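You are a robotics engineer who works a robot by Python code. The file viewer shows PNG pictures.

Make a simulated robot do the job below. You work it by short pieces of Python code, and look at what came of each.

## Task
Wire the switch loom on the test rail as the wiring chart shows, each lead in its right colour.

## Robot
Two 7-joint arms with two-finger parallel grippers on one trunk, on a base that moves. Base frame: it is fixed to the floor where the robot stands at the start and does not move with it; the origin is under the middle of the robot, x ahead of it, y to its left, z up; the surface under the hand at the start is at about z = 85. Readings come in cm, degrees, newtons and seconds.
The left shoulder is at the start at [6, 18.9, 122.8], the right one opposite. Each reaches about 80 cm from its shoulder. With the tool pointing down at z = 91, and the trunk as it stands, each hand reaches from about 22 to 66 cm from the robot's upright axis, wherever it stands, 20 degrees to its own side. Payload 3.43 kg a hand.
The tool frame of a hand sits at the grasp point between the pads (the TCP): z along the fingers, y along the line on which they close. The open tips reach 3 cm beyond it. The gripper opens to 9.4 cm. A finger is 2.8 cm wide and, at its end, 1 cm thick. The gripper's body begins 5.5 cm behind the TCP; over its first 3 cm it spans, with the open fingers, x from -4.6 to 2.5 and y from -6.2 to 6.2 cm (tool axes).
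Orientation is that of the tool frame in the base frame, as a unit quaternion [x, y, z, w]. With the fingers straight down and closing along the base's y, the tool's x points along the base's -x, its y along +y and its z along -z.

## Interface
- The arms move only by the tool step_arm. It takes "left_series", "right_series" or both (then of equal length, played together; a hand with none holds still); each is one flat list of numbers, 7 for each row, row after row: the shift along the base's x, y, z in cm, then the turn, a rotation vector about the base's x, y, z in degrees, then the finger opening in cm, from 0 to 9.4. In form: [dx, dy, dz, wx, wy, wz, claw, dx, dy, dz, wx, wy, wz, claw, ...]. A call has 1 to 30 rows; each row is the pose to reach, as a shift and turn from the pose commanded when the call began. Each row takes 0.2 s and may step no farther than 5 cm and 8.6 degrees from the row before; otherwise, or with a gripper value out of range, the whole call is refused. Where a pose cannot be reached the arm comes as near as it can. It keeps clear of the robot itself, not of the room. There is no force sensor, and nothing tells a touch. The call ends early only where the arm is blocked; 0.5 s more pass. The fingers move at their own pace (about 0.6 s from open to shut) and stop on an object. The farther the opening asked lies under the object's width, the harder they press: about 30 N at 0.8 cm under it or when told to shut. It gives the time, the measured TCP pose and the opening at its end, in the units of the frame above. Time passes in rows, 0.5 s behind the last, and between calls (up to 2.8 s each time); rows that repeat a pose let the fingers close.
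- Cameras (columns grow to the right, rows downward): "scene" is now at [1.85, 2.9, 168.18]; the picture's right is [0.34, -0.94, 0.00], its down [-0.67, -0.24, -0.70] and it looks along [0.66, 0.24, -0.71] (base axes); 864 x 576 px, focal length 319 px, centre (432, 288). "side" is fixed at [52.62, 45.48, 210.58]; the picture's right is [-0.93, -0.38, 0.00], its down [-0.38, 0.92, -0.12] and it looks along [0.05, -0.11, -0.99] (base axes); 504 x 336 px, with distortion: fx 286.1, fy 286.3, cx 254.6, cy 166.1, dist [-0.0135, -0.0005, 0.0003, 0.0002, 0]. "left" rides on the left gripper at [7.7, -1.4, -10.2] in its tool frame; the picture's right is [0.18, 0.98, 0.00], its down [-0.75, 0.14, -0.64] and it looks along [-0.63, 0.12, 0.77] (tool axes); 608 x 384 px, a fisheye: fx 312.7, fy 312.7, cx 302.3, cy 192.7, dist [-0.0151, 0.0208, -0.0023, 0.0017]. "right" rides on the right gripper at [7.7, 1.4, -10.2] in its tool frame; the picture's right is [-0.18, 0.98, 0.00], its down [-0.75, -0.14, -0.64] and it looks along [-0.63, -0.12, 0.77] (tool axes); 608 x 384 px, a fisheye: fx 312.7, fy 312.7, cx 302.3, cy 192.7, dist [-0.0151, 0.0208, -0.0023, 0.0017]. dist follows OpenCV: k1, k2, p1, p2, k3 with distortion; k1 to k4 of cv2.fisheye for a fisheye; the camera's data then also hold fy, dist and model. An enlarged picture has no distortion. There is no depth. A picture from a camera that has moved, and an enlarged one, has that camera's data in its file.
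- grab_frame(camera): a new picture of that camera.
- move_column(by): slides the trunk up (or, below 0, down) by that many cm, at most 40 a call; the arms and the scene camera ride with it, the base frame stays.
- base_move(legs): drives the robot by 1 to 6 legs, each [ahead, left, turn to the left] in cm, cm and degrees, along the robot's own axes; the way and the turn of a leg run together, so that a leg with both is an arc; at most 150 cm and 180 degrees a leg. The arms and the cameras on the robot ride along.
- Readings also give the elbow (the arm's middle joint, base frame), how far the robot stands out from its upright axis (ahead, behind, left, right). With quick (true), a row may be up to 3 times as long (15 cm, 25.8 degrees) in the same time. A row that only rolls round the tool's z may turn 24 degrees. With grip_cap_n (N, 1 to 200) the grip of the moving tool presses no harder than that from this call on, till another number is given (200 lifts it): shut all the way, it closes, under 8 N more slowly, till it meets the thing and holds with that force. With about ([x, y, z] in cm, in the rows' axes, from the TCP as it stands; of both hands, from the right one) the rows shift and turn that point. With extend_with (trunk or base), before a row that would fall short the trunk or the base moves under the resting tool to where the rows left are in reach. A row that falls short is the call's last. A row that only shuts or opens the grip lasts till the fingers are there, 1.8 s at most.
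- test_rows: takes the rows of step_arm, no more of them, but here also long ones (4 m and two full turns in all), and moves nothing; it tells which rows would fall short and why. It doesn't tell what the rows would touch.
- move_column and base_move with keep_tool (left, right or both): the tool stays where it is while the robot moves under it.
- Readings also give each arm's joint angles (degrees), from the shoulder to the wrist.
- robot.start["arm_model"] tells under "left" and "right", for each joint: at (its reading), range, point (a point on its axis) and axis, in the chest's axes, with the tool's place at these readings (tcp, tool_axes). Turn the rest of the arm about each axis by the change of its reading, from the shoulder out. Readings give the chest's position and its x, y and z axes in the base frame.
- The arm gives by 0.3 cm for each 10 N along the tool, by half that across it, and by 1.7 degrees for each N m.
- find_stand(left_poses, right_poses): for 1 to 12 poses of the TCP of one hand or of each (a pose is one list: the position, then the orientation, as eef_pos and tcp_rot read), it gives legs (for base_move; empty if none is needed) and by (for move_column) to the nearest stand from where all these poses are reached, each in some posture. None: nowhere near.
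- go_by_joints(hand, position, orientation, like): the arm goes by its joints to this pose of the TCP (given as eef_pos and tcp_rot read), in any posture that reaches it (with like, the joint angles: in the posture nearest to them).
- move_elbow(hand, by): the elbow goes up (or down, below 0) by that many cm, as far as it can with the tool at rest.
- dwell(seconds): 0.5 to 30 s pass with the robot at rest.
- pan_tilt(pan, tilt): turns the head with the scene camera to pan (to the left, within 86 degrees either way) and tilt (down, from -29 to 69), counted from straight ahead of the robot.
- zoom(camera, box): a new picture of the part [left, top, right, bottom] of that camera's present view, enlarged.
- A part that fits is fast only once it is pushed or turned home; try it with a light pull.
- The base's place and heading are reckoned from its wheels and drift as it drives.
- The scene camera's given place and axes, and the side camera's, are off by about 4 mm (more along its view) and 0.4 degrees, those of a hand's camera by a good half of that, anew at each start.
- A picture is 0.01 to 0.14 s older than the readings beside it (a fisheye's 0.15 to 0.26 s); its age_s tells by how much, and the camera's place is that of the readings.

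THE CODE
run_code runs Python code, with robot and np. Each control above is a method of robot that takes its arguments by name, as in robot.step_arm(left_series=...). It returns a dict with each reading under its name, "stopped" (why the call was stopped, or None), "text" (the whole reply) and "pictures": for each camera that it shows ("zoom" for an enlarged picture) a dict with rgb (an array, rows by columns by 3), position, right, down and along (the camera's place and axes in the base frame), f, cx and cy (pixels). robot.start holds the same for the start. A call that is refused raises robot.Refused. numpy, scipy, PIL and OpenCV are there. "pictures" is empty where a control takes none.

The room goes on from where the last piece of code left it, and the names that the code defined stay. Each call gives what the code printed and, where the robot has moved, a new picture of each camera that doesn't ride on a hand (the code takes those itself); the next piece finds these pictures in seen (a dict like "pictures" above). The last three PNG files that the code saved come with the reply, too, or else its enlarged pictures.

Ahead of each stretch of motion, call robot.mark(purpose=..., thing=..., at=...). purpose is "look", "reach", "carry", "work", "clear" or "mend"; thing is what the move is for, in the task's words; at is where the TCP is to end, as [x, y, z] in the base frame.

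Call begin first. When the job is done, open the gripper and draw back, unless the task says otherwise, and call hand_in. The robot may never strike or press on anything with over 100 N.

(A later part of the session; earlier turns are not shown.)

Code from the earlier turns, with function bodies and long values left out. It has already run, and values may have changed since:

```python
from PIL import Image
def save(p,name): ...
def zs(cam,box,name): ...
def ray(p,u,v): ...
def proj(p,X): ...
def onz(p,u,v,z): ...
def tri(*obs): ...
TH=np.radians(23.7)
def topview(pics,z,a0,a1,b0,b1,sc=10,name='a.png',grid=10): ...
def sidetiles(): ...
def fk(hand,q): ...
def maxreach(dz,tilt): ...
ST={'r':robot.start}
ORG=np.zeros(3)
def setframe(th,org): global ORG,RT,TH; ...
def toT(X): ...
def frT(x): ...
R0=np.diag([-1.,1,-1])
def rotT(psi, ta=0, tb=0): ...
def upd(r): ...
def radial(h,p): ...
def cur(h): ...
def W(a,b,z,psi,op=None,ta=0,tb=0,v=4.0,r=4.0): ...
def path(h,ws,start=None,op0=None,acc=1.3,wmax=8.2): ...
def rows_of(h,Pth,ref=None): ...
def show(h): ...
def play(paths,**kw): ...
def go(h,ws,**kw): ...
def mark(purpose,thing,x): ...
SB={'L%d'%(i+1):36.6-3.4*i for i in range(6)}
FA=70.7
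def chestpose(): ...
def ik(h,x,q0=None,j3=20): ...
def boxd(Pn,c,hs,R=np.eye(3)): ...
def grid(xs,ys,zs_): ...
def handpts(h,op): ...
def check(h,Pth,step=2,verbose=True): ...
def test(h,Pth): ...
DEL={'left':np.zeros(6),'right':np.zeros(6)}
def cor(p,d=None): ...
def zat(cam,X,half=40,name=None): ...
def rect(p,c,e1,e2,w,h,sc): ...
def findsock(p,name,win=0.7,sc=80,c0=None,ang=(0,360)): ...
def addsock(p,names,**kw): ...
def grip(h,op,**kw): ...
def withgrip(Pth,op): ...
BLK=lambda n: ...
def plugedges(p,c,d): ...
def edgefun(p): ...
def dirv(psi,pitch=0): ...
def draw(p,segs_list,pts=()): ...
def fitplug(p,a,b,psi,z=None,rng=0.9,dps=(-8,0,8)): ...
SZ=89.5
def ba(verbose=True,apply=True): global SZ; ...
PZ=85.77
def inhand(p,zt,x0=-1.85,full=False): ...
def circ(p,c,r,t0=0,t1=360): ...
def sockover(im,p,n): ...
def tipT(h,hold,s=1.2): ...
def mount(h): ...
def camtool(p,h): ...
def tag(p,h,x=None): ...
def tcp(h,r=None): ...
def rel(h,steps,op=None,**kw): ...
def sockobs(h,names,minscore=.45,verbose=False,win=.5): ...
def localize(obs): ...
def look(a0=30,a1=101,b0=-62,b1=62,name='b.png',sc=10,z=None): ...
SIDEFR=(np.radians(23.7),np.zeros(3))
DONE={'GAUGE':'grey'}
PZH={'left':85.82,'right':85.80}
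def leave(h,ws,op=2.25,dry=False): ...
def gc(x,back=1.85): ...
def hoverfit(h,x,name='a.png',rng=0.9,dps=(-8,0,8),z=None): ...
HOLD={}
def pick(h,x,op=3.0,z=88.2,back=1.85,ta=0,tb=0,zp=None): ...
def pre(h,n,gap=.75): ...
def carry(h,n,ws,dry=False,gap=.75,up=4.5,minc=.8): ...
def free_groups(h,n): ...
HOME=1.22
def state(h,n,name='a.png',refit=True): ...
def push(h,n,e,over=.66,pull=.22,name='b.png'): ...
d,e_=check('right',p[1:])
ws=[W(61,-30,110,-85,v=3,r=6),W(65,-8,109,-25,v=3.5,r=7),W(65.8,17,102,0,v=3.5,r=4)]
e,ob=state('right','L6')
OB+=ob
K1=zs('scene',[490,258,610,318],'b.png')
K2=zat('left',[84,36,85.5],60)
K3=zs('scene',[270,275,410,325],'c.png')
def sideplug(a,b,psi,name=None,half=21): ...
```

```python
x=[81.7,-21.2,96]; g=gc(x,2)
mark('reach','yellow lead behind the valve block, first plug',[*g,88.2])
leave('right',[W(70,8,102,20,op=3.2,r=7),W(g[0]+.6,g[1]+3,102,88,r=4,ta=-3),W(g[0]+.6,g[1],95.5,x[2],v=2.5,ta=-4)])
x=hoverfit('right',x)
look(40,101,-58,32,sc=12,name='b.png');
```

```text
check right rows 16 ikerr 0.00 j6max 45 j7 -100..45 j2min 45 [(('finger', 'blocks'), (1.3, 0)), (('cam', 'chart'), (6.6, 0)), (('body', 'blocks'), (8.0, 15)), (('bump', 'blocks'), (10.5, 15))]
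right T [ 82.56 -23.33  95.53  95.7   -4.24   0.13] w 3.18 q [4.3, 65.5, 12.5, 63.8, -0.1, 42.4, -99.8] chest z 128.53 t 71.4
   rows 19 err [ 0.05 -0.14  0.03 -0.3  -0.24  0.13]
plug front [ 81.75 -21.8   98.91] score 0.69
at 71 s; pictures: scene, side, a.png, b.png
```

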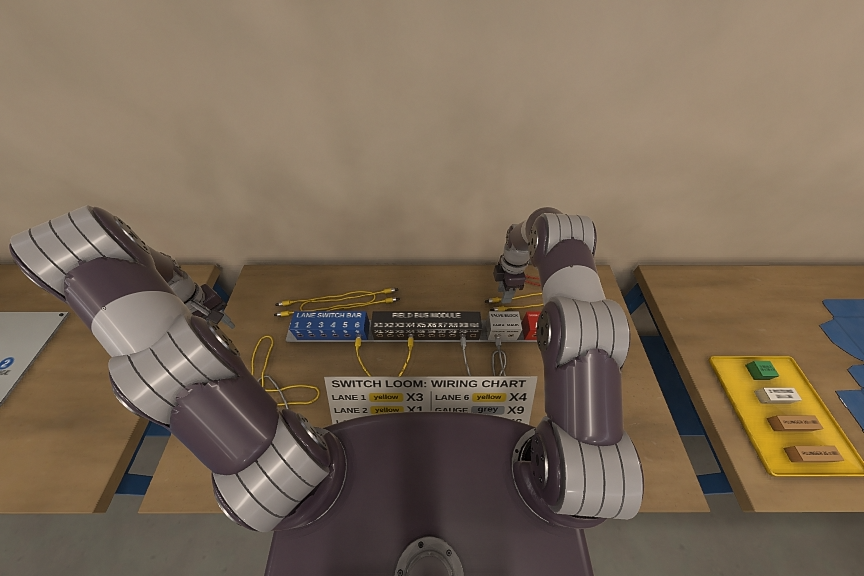

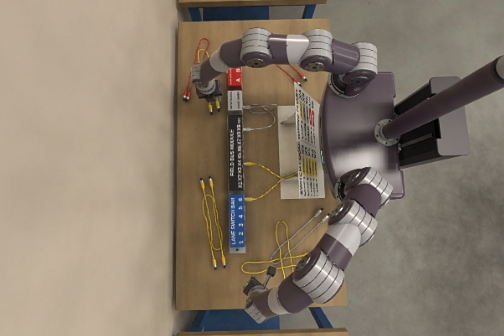

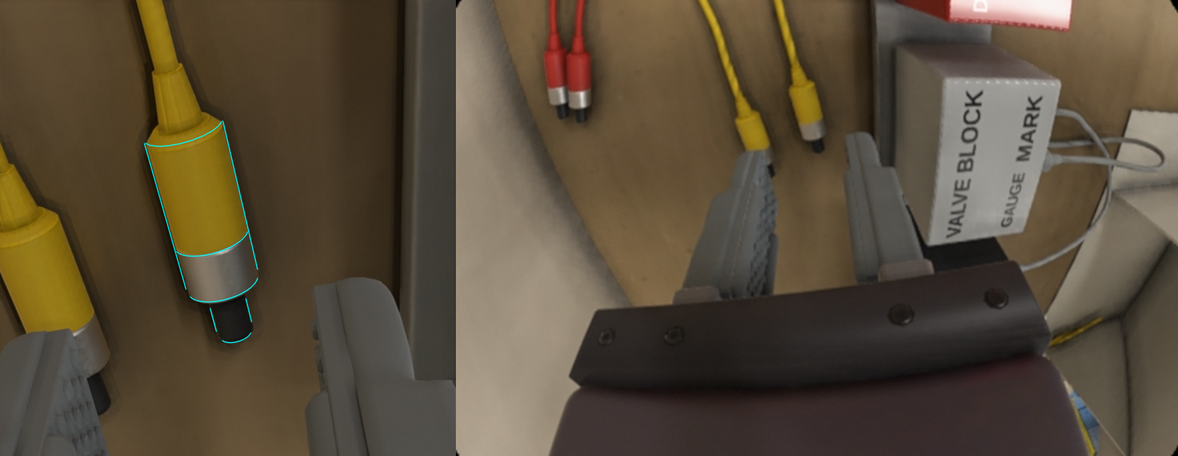

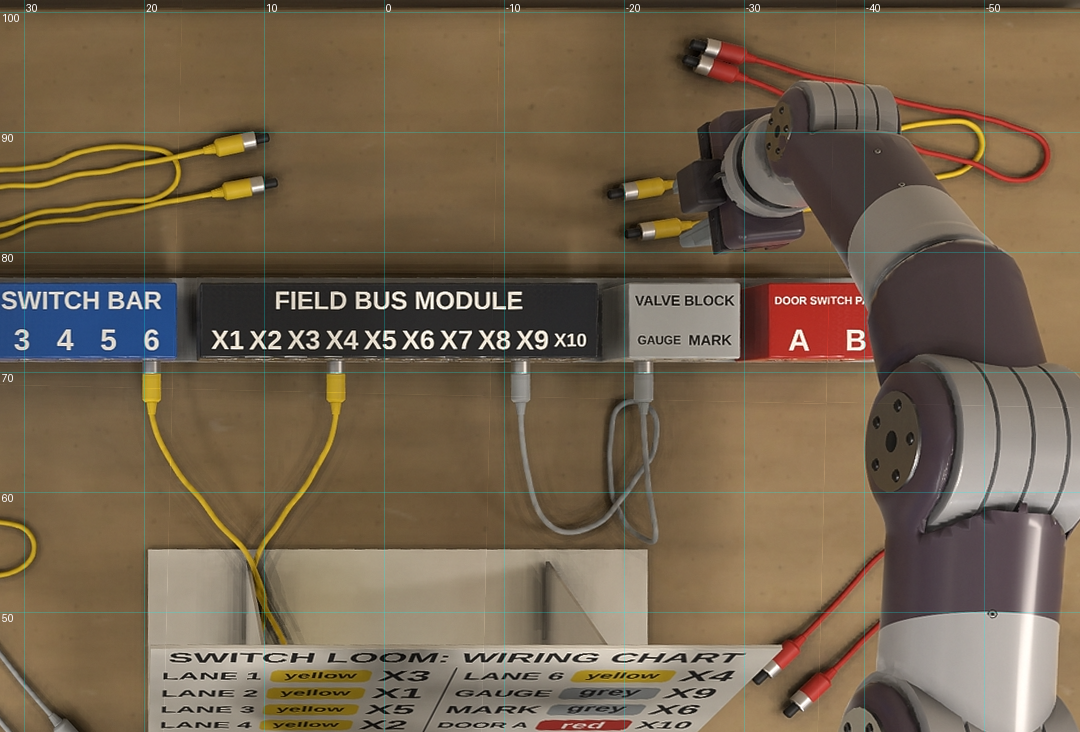

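```python
mark('reach','yellow lead, first plug',[*gc(x,2),88.2])
im=pick('right',x,back=2.0,op=2.7,ta=-3,z=88.25)
c=cur('right')
mark('carry','yellow lead to X7',pre('right','X7'))
ws=[W(c[0]+.5,c[1]+1,98,c[3],v=2.5,r=4,ta=-2),W(76,-19,108,75,v=3,r=6),W(61,-18,108,35,v=3,r=6),W(64.5,-6,102,3,v=3,r=4)]
carry('right','X7',ws)
e,ob=state('right','X7')
look(40,101,-58,32,sc=12,name='b.png');
```

```text
right T [ 82.01 -23.85  88.33  98.77  -2.73   0.03] w 1.38 q [4.9, 77.4, 9.5, 59.6, -0.1, 36.1, -103.5] chest z 128.54 t 73.3
   rows 7 err [-0.17 -0.07  0.08 -0.14  0.27  0.03]
in hand x -2.379 y -0.004 z 2.48 score 0.45
check right rows 21 ikerr 0.00 j6max 40 j7 -102..26 j2min 21 [(('cam', 'chart'), (2.5, 14)), (('finger', 'blocks'), (2.9, 20)), (('body', 'blocks'), (4.5, 20)), (('body', 'chart'), (6.1, 12))]
right T [66.41 -4.35 91.97  0.33  0.03 -0.07] w 1.37 q [-25.2, 50.9, 28.3, 92.5, -1.0, 8.1, 26.0] chest z 129.12 t 78.3
   rows 23 err [ 0.04  0.08 -0.02  0.33  0.03 -0.07]
in hand x -2.382 y -0.000 z 2.48 score 0.40
['X1', 'X2', 'X3', 'X5', 'X10'] shift [-0.07  0.01  0.46] rms 0.5 | tip-socket [-0.78  0.1   0.45] D -0.37 ang [ 0.33  0.03 -0.07]
at 78 s; pictures: scene, side, a.png, b.png
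```

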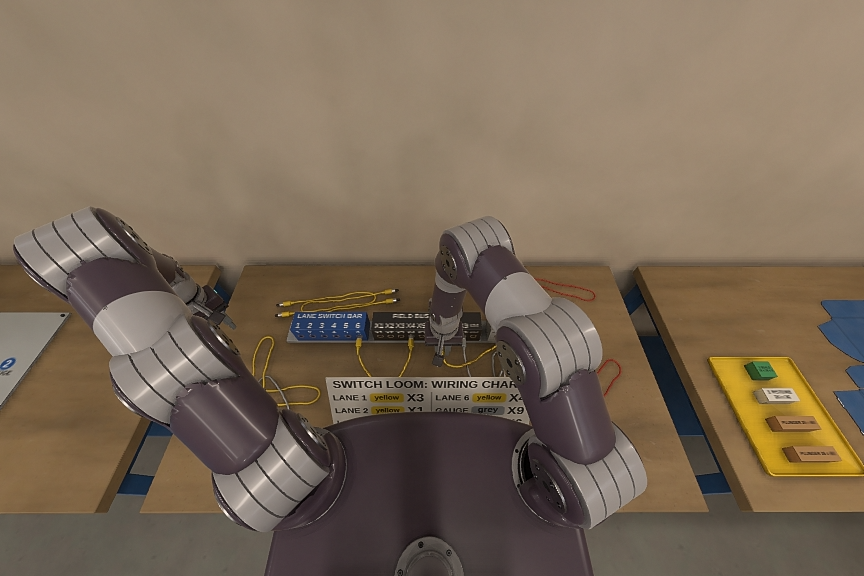

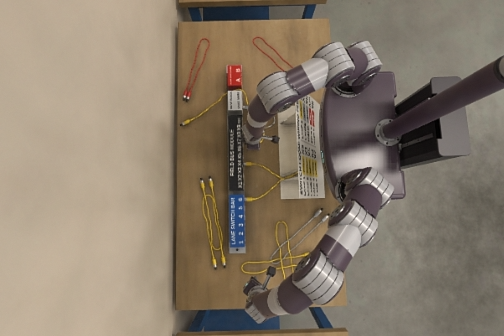

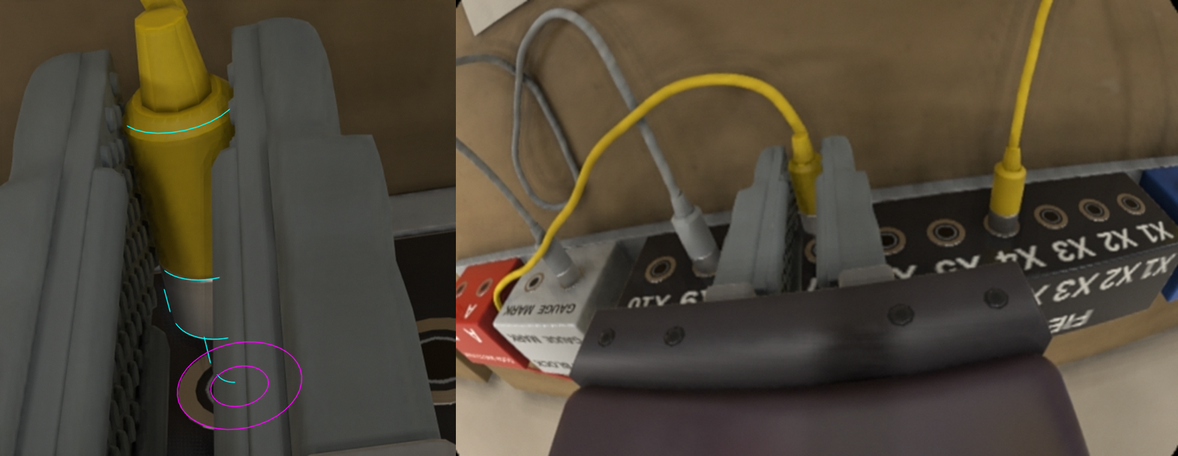

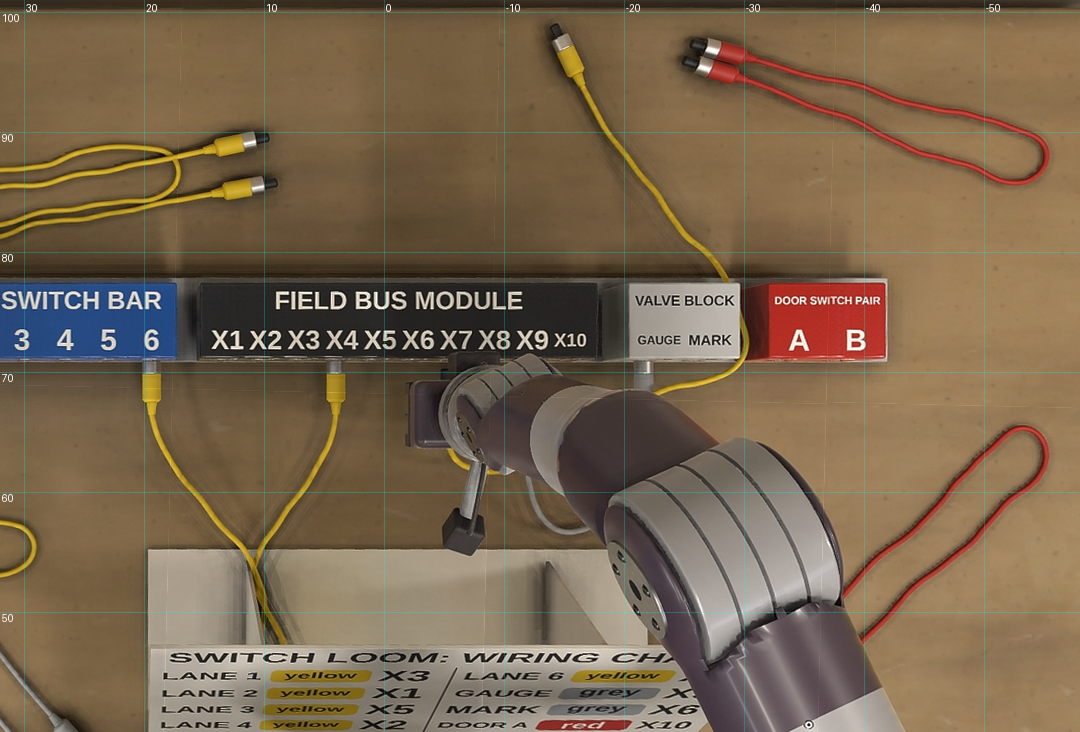

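```python
upd(robot.dwell(seconds=0.5))
e,ob=state('right','X7')
_path=path
def path(h,ws,hold=0,**kw):
    p=_path(h,ws,**kw); return np.vstack([p]+[p[-1:]]*hold)
def leave(h,ws,op=2.25,dry=False,hold=1):
    c=cur(h); first=np.r_[c,op]
    p=path(h,[W(c[0]-.1,c[1],c[2]+5.5,c[3],op=op,ta=c[4],tb=c[5],v=2.5,r=2.5)]+ws,op0=op,hold=hold); p=np.vstack([first,p])
    d,e=check(h,p[3:])
    if dry: return p
    assert d>0.8 and e<0.3,(d,e)
    return play({h:p})
def carry(h,n,ws,dry=False,gap=.75,up=4.5,minc=.8,ta=0):
    t=pre(h,n,gap,ta)
    p=path(h,ws+[W(t[0]-.6,t[1],t[2]+up,0,v=3.5,r=2.5,ta=ta),W(*t,0,v=1.6,ta=ta)],hold=1)
    d,e=check(h,p[2:])
    if dry: test(h,p); return p
    assert d>minc and e<0.3,(d,e)
    return play({h:p})
def pre(h,n,gap=.75,ta=0):
    return np.array([FA-gap-1.2,SB[n],SZ])-rotT(0,ta,0)@HOLD[h]
print(pre('right','X7'),cur('right'))
```

```text
in hand x -2.386 y 0.000 z 2.48 score 0.36
['X1', 'X2', 'X3', 'X5', 'X10'] shift [ 0.01  0.02 -0.01] rms 0.5 | tip-socket [-0.69  0.12  0.  ] D -0.69 ang [ 0.34  0.06 -0.06]
[66.36 -4.43 91.98] [66.4  -4.35 91.99  0.34  0.07 -0.06]
at 79 s; pictures: scene, side, a.png
```

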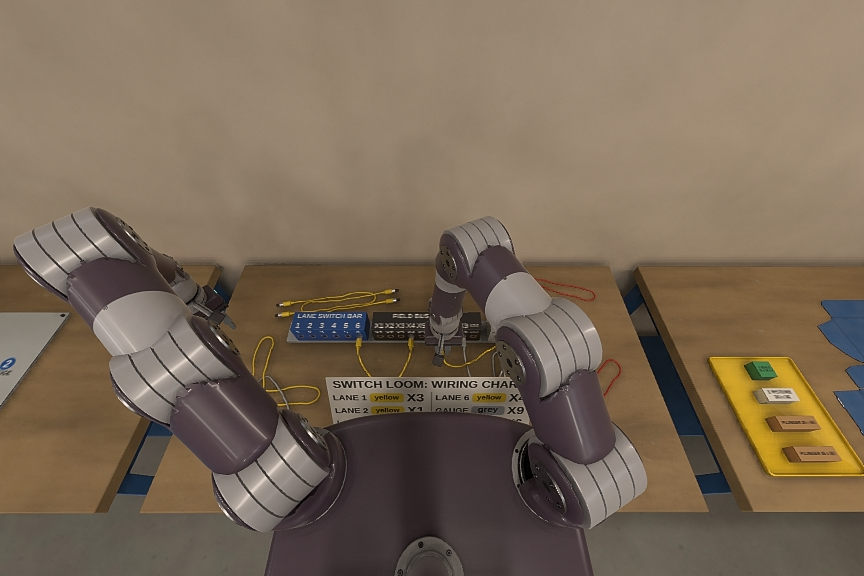

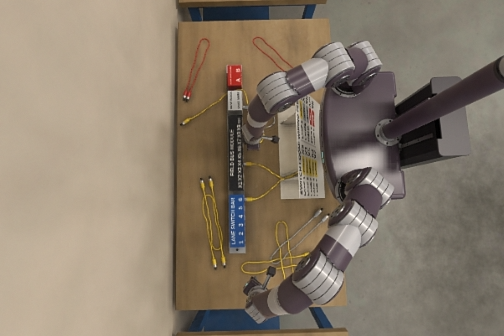

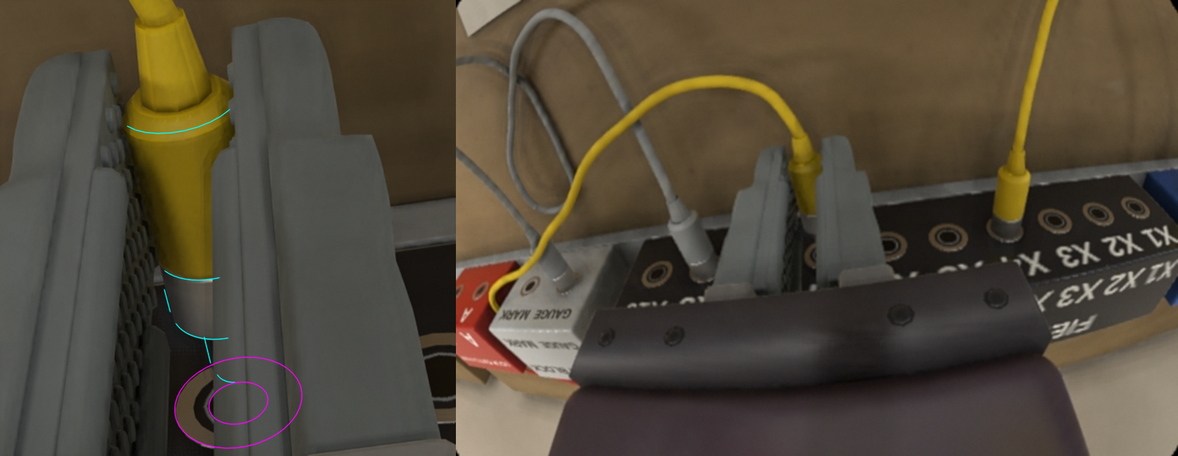

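```python
mark('work','yellow plug into X7',pre('right','X7',-1.2))
if push('right','X7',e-[0,0,.03],name='a.png'): DONE['X7']='yellow'
print(radial('right',[96,-15]))
for ta in (10,15,20,25):
    psi=24; g=np.array([96,-15.2])-2.3*np.sin(np.radians(ta))*dirv(psi)[:2]
    p=leave('right',[W(80,-10,102,15,op=3.2,r=7,ta=ta*.5),W(g[0]-1.5,g[1]-.6,95,psi,ta=ta*.91,tb=ta*.41),W(*g,88.3,psi,ta=ta*.91,tb=ta*.41)],dry=True); test('right',p)
```

```text
right T [68.28 -4.44 92.03  0.24  0.26 -0.05] w 1.37 q [-23.9, 52.3, 26.8, 89.8, -0.7, 10.8, 24.3] chest z 129.12 t 80.8
['X1', 'X2', 'X3', 'X5', 'X6', 'X10'] shift [-0.07 -0.01  0.03] rms 0.4 | tip-socket [ 1.11 -0.    0.09] D 1.19 ang [ 0.24  0.26 -0.05]
SEATED
(np.float64(4.403107955493336), np.float64(62.40123503583434), array([ 33.78, -19.79, 129.14]))
check right rows 12 ikerr 2.42 j6max 55 j7 -23..22 j2min 46 [(('bump', 'wall'), (0.7, 11)), (('finger', 'blocks'), (1.6, 0)), (('body', 'wall'), (1.8, 11)), (('finger', 'wall'), (2.6, 11))]
right hand would fall short: row 12, 13, 14, 15 (row 12: joint 6 at its end (1 is at the shoulder); short by 1.5 cm and 0.0 degrees; no clear posture reaches the last pose from here; it does with the base 10.0 cm ahead and 0.0 to the left; with extend_with the robot looks for a place from which the rows are in reach)
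check right rows 12 ikerr 1.10 j6max 51 j7 -26..22 j2min 46 [(('finger', 'blocks'), (1.6, 0)), (('bump', 'wall'), (1.6, 11)), (('body', 'wall'), (2.4, 10)), (('finger', 'wall'), (2.5, 10))]
right hand would fall short: row 13, 14, 15 (row 13: the arm is stretched; short by 0.9 cm and 0.0 degrees; the last pose is in reach with the trunk moved by -5.0 cm; with extend_with the robot looks for a place from which the rows are in reach)
check right rows 12 ikerr 0.01 j6max 43 j7 -32..23 j2min 45 [(('finger', 'blocks'), (1.6, 0)), (('bump', 'wall'), (2.4, 10)), (('finger', 'wall'), (2.5, 10)), (('body', 'wall'), (3.1, 11))]
every row is in reach
check right rows 12 ikerr 0.00 j6max 33 j7 -43..24 j2min 45 [(('finger', 'blocks'), (1.6, 0)), (('finger', 'wall'), (2.5, 10)), (('bump', 'wall'), (3.3, 10)), (('body', 'wall'), (3.7, 10))]
every row is in reach
at 81 s; pictures: scene, side, a.png
```

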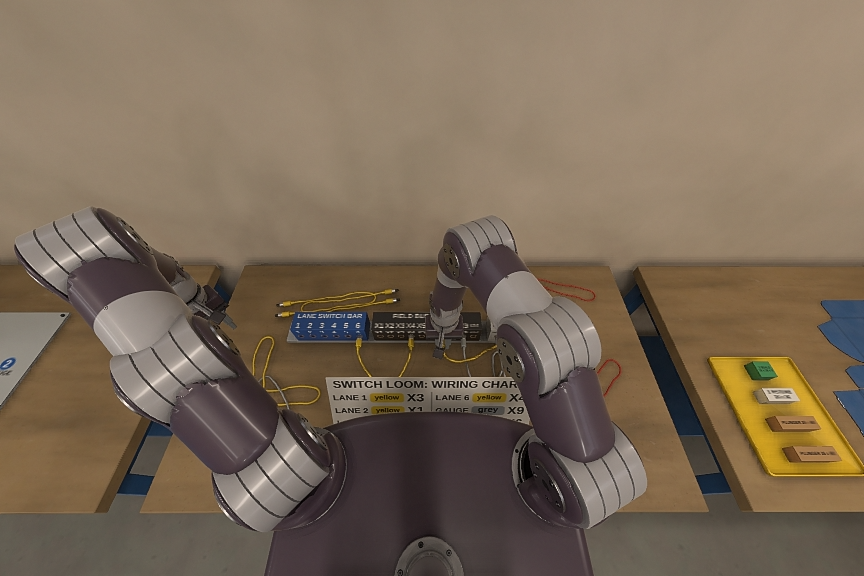

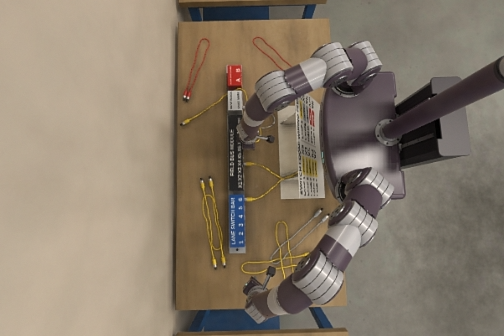

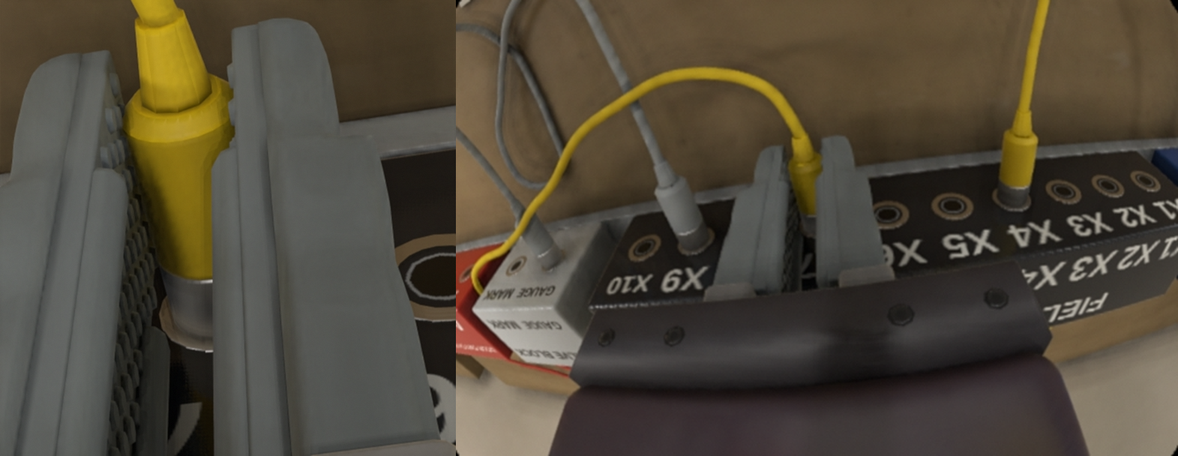

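```python
for ta in (0,16,18,20):
    t=np.array([FA-1.95,SB['L5'],SZ])-rotT(0,ta,0)@np.array([-1.6,0,3.1])
    print(ta,t); check('right',np.array([[*t,0,ta,0,1.4]])); check('right',np.array([[t[0]+2,t[1],t[2],0,ta,0,1.4]]))
Wl=zs('side',[150,280,234,336],'a.png'); Image.fromarray(Wl['rgb']).resize((1008,664),Image.LANCZOS).save('a.png')
Wr=zs('scene',[575,235,665,295],'b.png')
Wp=zs('scene',[440,240,560,320],'c.png')
```

```text
0 [67.15 22.97 92.6 ]
check right rows 1 ikerr 0.00 j6max 52 j7 52..52 j2min 78 [(('finger', 'blocks'), (2.1, 0)), (('body', 'blocks'), (4.8, 0)), (('bump', 'blocks'), (6.7, 0)), (('elbow', 'chart'), (8.0, 0))]
check right rows 1 ikerr 0.00 j6max 55 j7 50..50 j2min 86 [(('finger', 'blocks'), (0.1, 0)), (('body', 'blocks'), (4.7, 0)), (('bump', 'blocks'), (6.7, 0)), (('elbow', 'chart'), (7.7, 0))]
16 [66.36 22.97 92.04]
check right rows 1 ikerr 0.00 j6max 33 j7 78..78 j2min 71 [(('finger', 'blocks'), (2.2, 0)), (('j6', 'chart'), (3.8, 0)), (('forearm', 'chart'), (4.7, 0)), (('wrist', 'chart'), (5.7, 0))]
check right rows 1 ikerr 0.00 j6max 36 j7 74..74 j2min 73 [(('finger', 'blocks'), (0.2, 0)), (('body', 'blocks'), (4.8, 0)), (('j6', 'chart'), (5.8, 0)), (('forearm', 'chart'), (6.1, 0))]
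18 [66.27 22.97 91.95]
check right rows 1 ikerr 0.00 j6max 32 j7 83..83 j2min 71 [(('finger', 'blocks'), (2.2, 0)), (('j6', 'chart'), (3.0, 0)), (('forearm', 'chart'), (3.9, 0)), (('wrist', 'chart'), (5.0, 0))]
check right rows 1 ikerr 0.00 j6max 34 j7 79..79 j2min 73 [(('finger', 'blocks'), (0.2, 0)), (('body', 'blocks'), (4.9, 0)), (('j6', 'chart'), (5.0, 0)), (('forearm', 'chart'), (5.4, 0))]
20 [66.19 22.97 91.87]
check right rows 1 ikerr 0.00 j6max 31 j7 89..89 j2min 71 [(('finger', 'blocks'), (2.2, 0)), (('j6', 'chart'), (2.3, 0)), (('forearm', 'chart'), (3.2, 0)), (('wrist', 'chart'), (4.4, 0))]
check right rows 1 ikerr 0.00 j6max 33 j7 83..83 j2min 73 [(('finger', 'blocks'), (0.2, 0)), (('j6', 'chart'), (4.2, 0)), (('forearm', 'chart'), (4.7, 0)), (('body', 'blocks'), (4.9, 0))]
at 81 s; pictures: a.png, b.png, c.png
```

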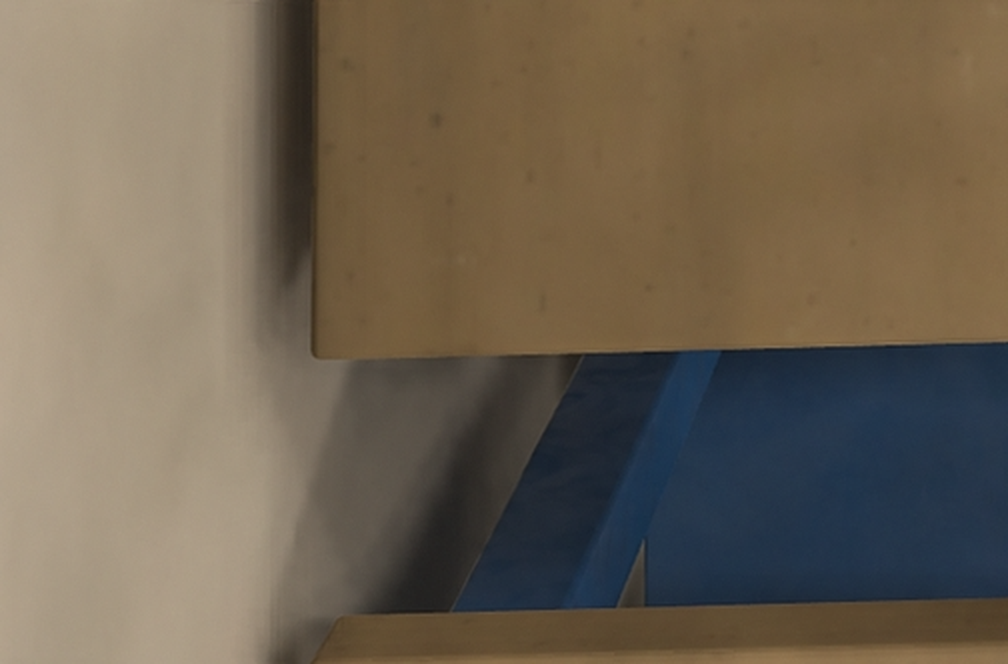

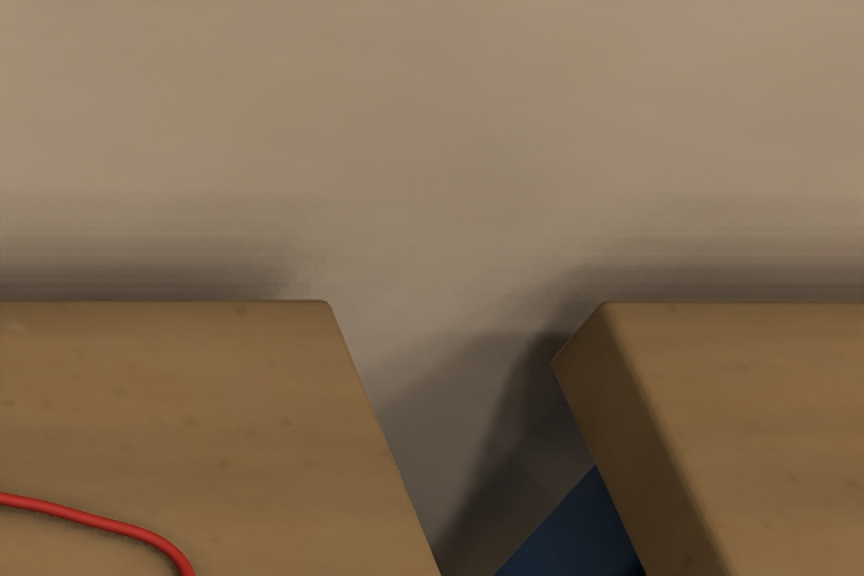

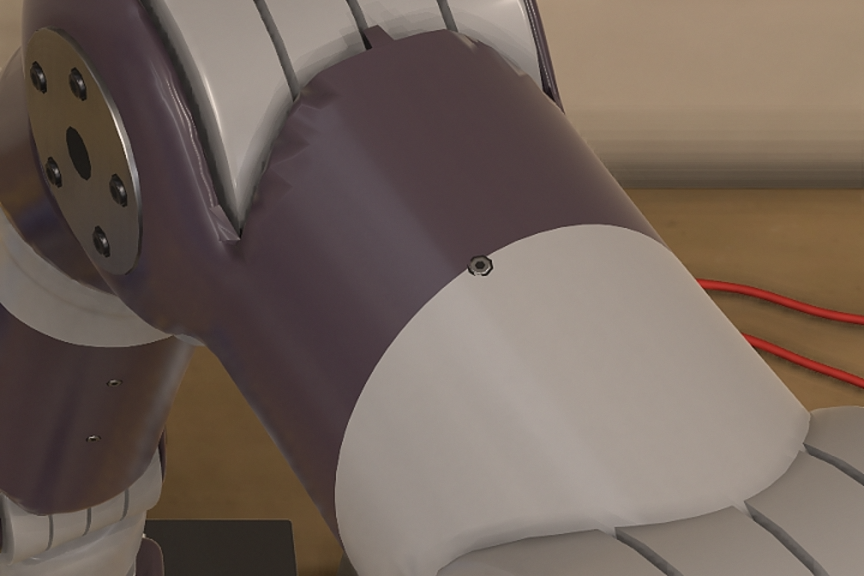

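```python
LEAN={'left':0.,'right':0.}
def unl(h,R): return R@(R0.T@rotT(0,LEAN[h],0)).T
_inhand=inhand
def inhand(p,zt,x0=-1.85):
    h=p['hand']; q=cor(p); q['hand']=h; q['tool']=(p['tool'][0],unl(h,p['tool'][1]))
    d=DEL[h].copy(); DEL[h][:]=0
    try: return _inhand(q,zt,x0)
    finally: DEL[h][:]=d
def tipT(h,hold,s=1.2):
    P0,R=tcp(h); return toT(P0+unl(h,R)@(hold+[-s,0,0]))
def pre(h,n,gap=.75,ta=0):
    return np.array([FA-gap-1.2,SB[n],SZ])-R0@HOLD[h]
x=[97.8,-14.8,23]; th_=18; la=dict(ta=th_*np.cos(np.radians(x[2])),tb=th_*np.sin(np.radians(x[2])))
g=gc(x,2.6+2.0)
mark('reach','yellow lead, second plug',[*gc(x,2.6),88.4])
leave('right',[W(78,-12,102,12,op=3.2,r=7,ta=8,tb=2),W(g[0]-1.5,g[1]-.6,99,x[2],r=3,**la),W(*g,94.6,x[2],v=2.5,**la)])
x=hoverfit('right',x)
```

```text
check right rows 12 ikerr 0.00 j6max 34 j7 -33..23 j2min 44 [(('finger', 'blocks'), (1.2, 0)), (('bump', 'wall'), (3.9, 11)), (('finger', 'wall'), (4.3, 10)), (('body', 'wall'), (4.7, 10))]
right T [ 93.38 -16.56  94.57  22.94  16.05   6.79] w 3.16 q [-0.7, 78.1, 7.7, 47.1, 12.6, 31.3, -32.0] chest z 129.08 t 84.3
   rows 15 err [-0.19  0.04 -0.03 -0.06 -0.52 -0.24]
plug front [ 97.8  -14.68  27.63] score 0.72
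at 84 s; pictures: scene, side, a.png
```

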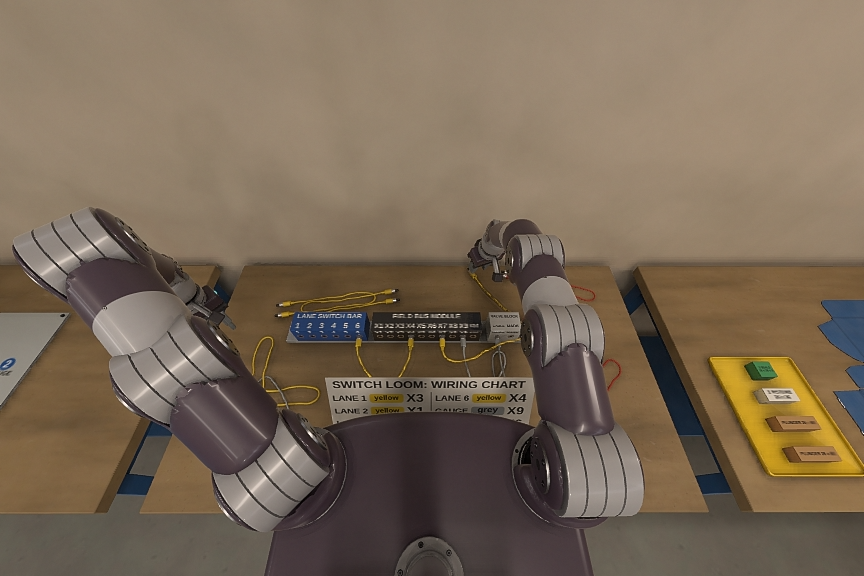

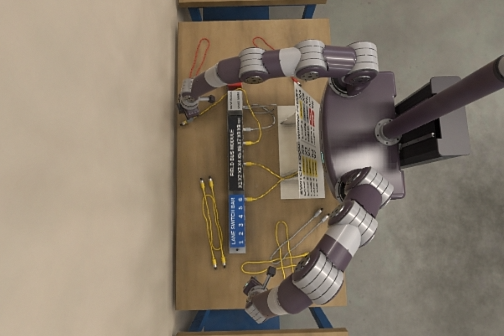

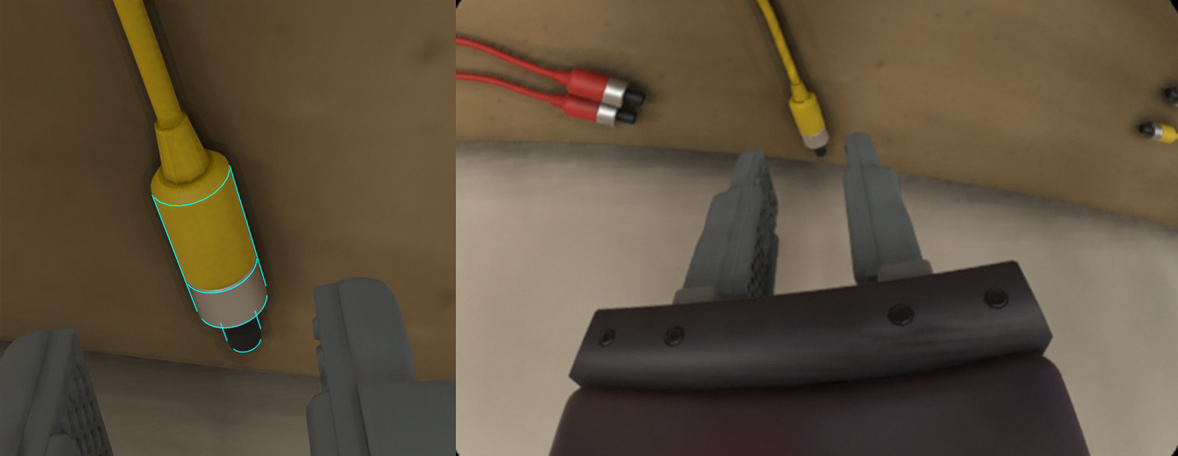

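```python
def pick(h,x,op=3.0,z=88.2,back=2.0,ta=0,tb=0,pitch=0):
    g=gc(x,back); c=cur(h); psi=c[3]+(x[2]-c[3]+180)%360-180
    if not pitch: g=g-2.35*np.sin(np.radians([ta,tb]))
    else: ta,tb=pitch*dirv(psi)[:2]
    lean=np.radians([ta,tb]); LEAN[h]=pitch
    p=path(h,[W(*(g-2.8*np.sin(lean)),z+2.8,psi,op=op,v=2.5,r=2,ta=ta,tb=tb),W(*g,z,psi,v=1.5,ta=ta,tb=tb)],hold=1)
    t=robot.test_rows(**{h+'_series':rows_of(h,p)})['text']; assert 'every row' in t,t
    r=play({h:withgrip(p,0.3)})
    zz=(cur(h)[2]+toT(r[h+'_eef_pos'])[2])/2; zt=zz-PZH[h]; c=cur(h)
    G=zat(h,[*(c[:2]+1.2*dirv(c[3])[:2]),PZ],55); hd,im=inhand(G,zt,-back); HOLD[h]=hd
    assert 1.25<r[h+'_gripper_width']<1.55,r[h+'_gripper_width']
    return im
PZH['right']=85.76
mark('reach','yellow lead, second plug',[*gc(x,2.6),88.4])
im=pick('right',x,back=2.6,z=88.42,pitch=18); save({'rgb':im},'a.png')
c=cur('right')
mark('carry','yellow lead to LANE 5',[66.3,23,92])
p=path('right',[W(c[0]-2,c[1]-1,97,c[3],ta=c[4],tb=c[5],v=2.5,r=4),W(76,-23,119,10,ta=18,v=3.2,r=8),W(60,-16,118,0,ta=18,v=3.2,r=6),W(60,-3,116,0,ta=18,v=3)])
d,e_=check('right',p[2:]); test('right',p); assert d>1
play({'right':p})
look(40,101,-58,32,sc=12,name='b.png'); zs('scene',[400,290,580,410],'c.png');
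```

```text
Traceback (most recent call last):
  File "code50", line 16, in <module>
    im=pick('right',x,back=2.6,z=88.42,pitch=18); save({'rgb':im},'a.png')
  File "code50", line 8, in pick
    t=robot.test_rows(**{h+'_series':rows_of(h,p)})['text']; assert 'every row' in t,t
                                                                    ^^^^^^^^^^^^^^^^
AssertionError: right hand would fall short: row 5, 6 (row 5: the arm is stretched; short by 0.7 cm and 0.0 degrees; the last pose is in reach with the trunk moved by -5.0 cm; with extend_with the robot looks for a place from which the rows are in reach)
at 84 s; pictures: scene, side
```

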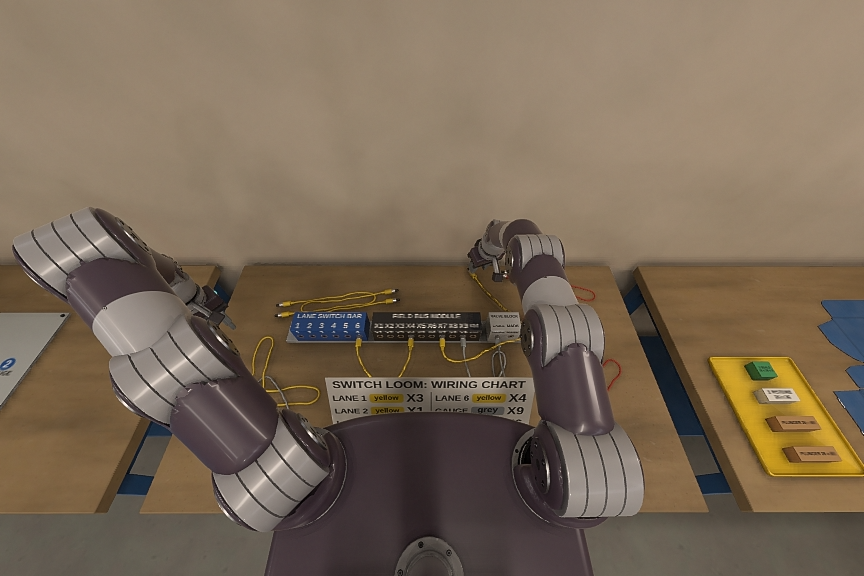

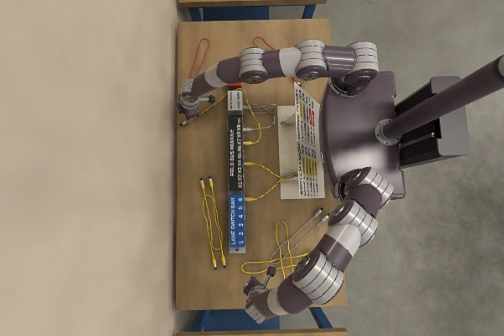

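```python
mark('reach','yellow lead, second plug',[*gc(x,2.6),88.4])
upd(robot.move_column(by=-3)); show('right')
im=pick('right',x,back=2.6,z=88.42,pitch=18); save({'rgb':im},'a.png')
c=cur('right')
mark('carry','yellow lead to LANE 5',[66.3,23,92])
p=path('right',[W(c[0]-2,c[1]-1,97,c[3],ta=c[4],tb=c[5],v=2.5,r=4),W(76,-23,119,10,ta=18,v=3.2,r=8),W(60,-16,118,0,ta=18,v=3.2,r=6),W(60,-3,116,0,ta=18,v=3)])
d,e_=check('right',p[2:]); test('right',p)
```

```text
right T [ 93.37 -16.63  91.58  22.86  16.14   6.74] w 3.16 q [-0.7, 79.0, 5.8, 48.7, 12.9, 30.6, -32.3] chest z 126.37 t 85.3
right T [ 95.65 -15.83  88.35  27.62  16.25   8.38] w 1.38 q [-0.8, 97.3, -3.5, 29.3, 12.4, 41.0, -34.9] chest z 126.36 t 87.3
   rows 6 err [ 0.15  0.05 -0.07 -0.01  0.3   0.03]
in hand x -2.294 y -0.000 z 2.54 score 0.48
check right rows 21 ikerr 0.00 j6max 38 j7 -37..68 j2min -11 [(('bump', 'wall'), (3.2, 0)), (('body', 'wall'), (3.6, 0)), (('finger', 'wall'), (4.2, 0)), (('wrist', 'wall'), (6.1, 0))]
every row is in reach
at 87 s; pictures: scene, side, a.png
```

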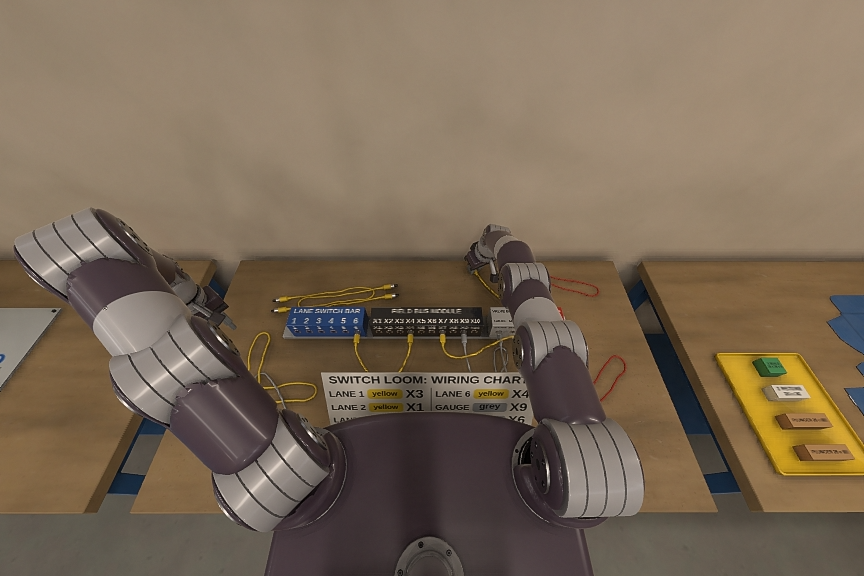

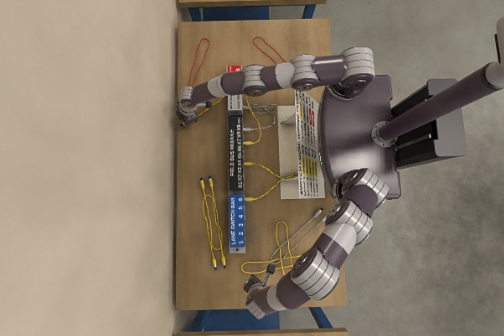

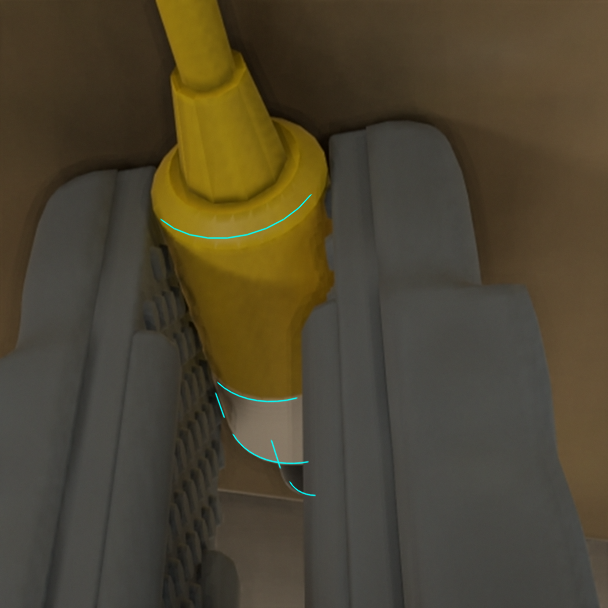

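```python
play({'right':p})
look(40,101,-58,32,sc=12,name='b.png'); zs('scene',[380,270,590,410],'c.png');
```

```text
right T [ 59.69  -2.92 116.09   0.14  18.14   0.15] w 1.38 q [-40.4, -7.6, 30.3, 122.2, -29.9, 23.7, 66.6] chest z 126.72 t 92.4
   rows 23 err [-0.31  0.08  0.09  0.14  0.14  0.15]
at 92 s; pictures: scene, side, b.png, c.png
```

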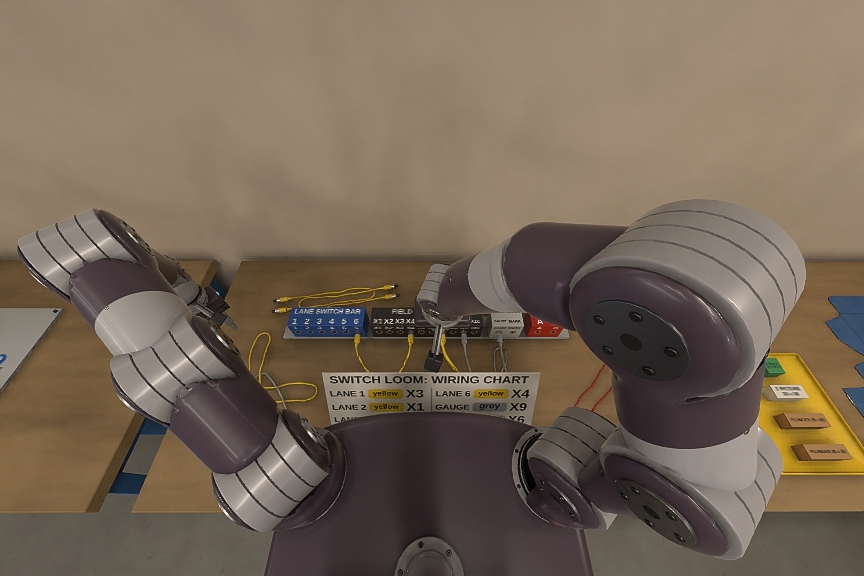

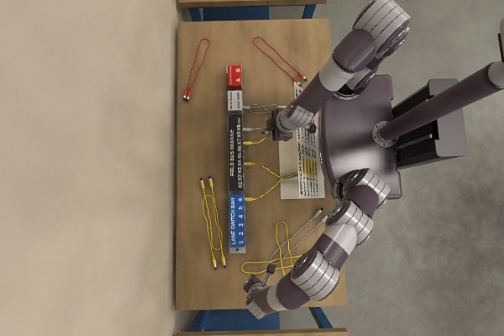

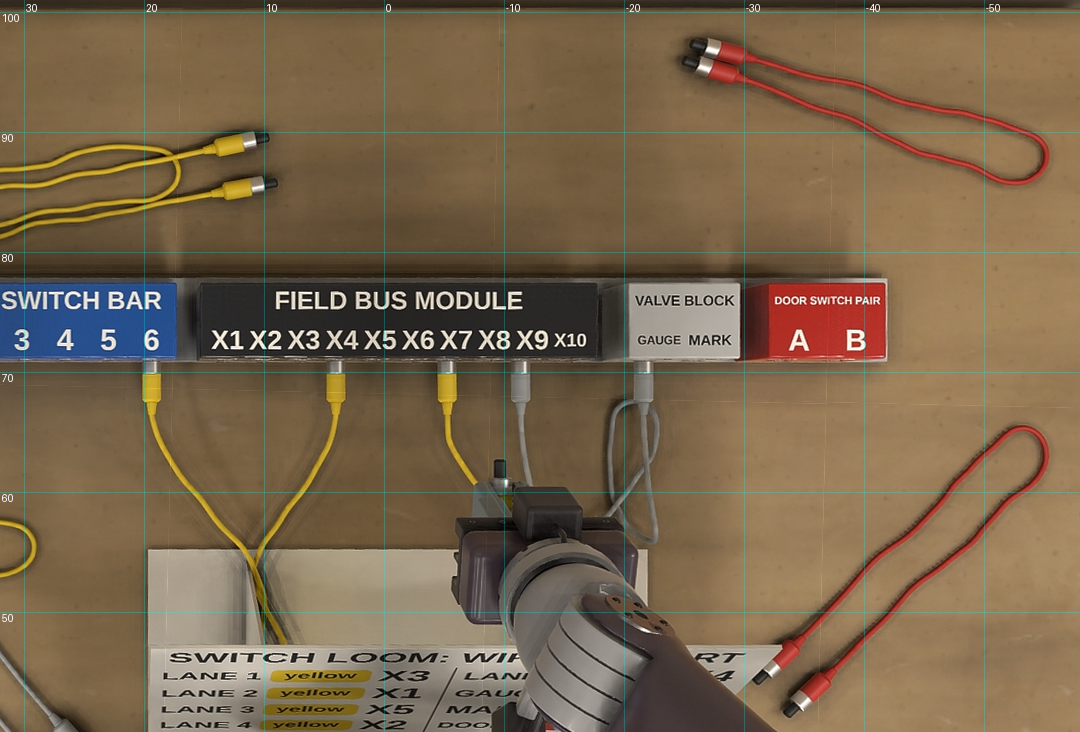

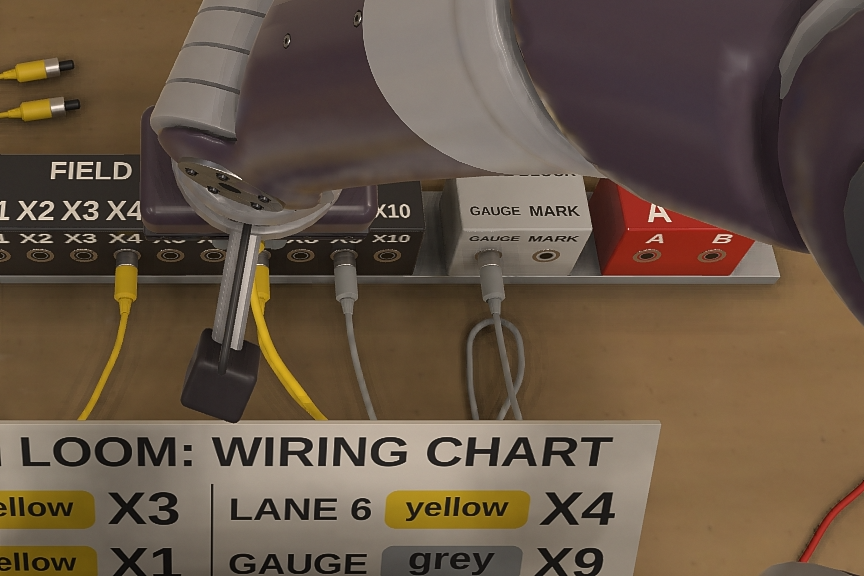

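```python
def state(h,n,name='a.png',refit=True):
    c=cur(h); hd=HOLD[h]; G=zat(h,[c[0]-hd[0]-.6,c[1],c[2]-hd[2]],58)
    if refit:
        hd2,im=inhand(G,hd[2],hd[0]); HOLD[h]=hd=hd2
    else: im=G['rgb']
    ob=sockobs(h,free_groups(h,n),minscore=.6); sh,rm=localize(ob)
    while rm>1.2 and len(ob)>2:
        tr=[localize(ob[:i]+ob[i+1:]) for i in range(len(ob))]; i=int(np.argmin([t[1] for t in tr])); sh,rm=tr[i]; ob=ob[:i]+ob[i+1:]
    tp=tipT(h,hd); e=tp+sh-[FA,SB[n],SZ]; v=tp-toT(G['position']); ST['k']=k=-v[0]/v[2]
    print([o[1] for o in ob],'shift',sh,'rms %.1f'%rm,'| tip-socket',e,'D %.2f'%(e[0]+k*e[2]),'ang',c[3:])
    q=dict(G); q['rgb']=im; cc=np.array([FA,SB[n],SZ])-sh
    if refit: im=draw(q,[([circ(G,cc,.44),circ(G,cc-[.04,0,0],.95)],(255,0,255))])
    full=robot.grab_frame(camera=h)['pictures'][h]['rgb']; full=np.array(Image.fromarray(full).resize((963,608),Image.LANCZOS))
    if name: Image.fromarray(np.hstack([im,full])).resize((1178,456),Image.LANCZOS).save(name)
    return e,ob
def push(h,n,e,over=.66,pull=.22,name='b.png'):
    db,dz=-e[1],-e[2]; g=-e[0]; tot=g+HOME+over
    assert abs(db)<.4 and abs(dz)<.4 and .3<g<1.3,e
    rel(h,[[min(.3,g*.45),db,dz],[g+.1,db,dz],[g+.8,db,dz],[tot-.35,db,dz],[tot,db,dz],[tot,db,dz],[g+HOME+.15,db,dz],[g+HOME-pull,db,dz]])
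    e2,ob=state(h,n,refit=False,name=name)
    ok=e2[0]+ST['k']*e2[2]>1.08; print('SEATED' if ok else 'NOT SEATED')
    return ok
mark('carry','yellow lead to LANE 5',pre('right','L5'))
carry('right','L5',[W(63,20,113,0,ta=18,v=3.5,r=5),W(66,25.5,104,0,ta=18,v=3,r=4)],ta=18,minc=1.5)
e,ob=state('right','L5')
```

```text
check right rows 16 ikerr 0.00 j6max 43 j7 76..82 j2min 9 [(('finger', 'blocks'), (2.0, 15)), (('j6', 'chart'), (3.2, 12)), (('cam', 'chart'), (4.0, 8)), (('forearm', 'chart'), (4.1, 15))]
right T [66.61 22.9  92.03  0.05 18.06  0.15] w 1.38 q [-58.1, 65.8, 22.2, 53.6, -29.9, 31.8, 82.8] chest z 126.99 t 96.2
   rows 18 err [ 0.16 -0.07 -0.01  0.05  0.06  0.15]
in hand x -2.331 y 0.010 z 2.54 score 0.45
['L1', 'L2', 'L3', 'L4', 'X1', 'X2', 'X3'] shift [-0.21  0.03  0.39] rms 0.3 | tip-socket [-0.76 -0.02  0.39] D -0.21 ang [ 0.05 18.06  0.15]
at 96 s; pictures: scene, side, a.png
```

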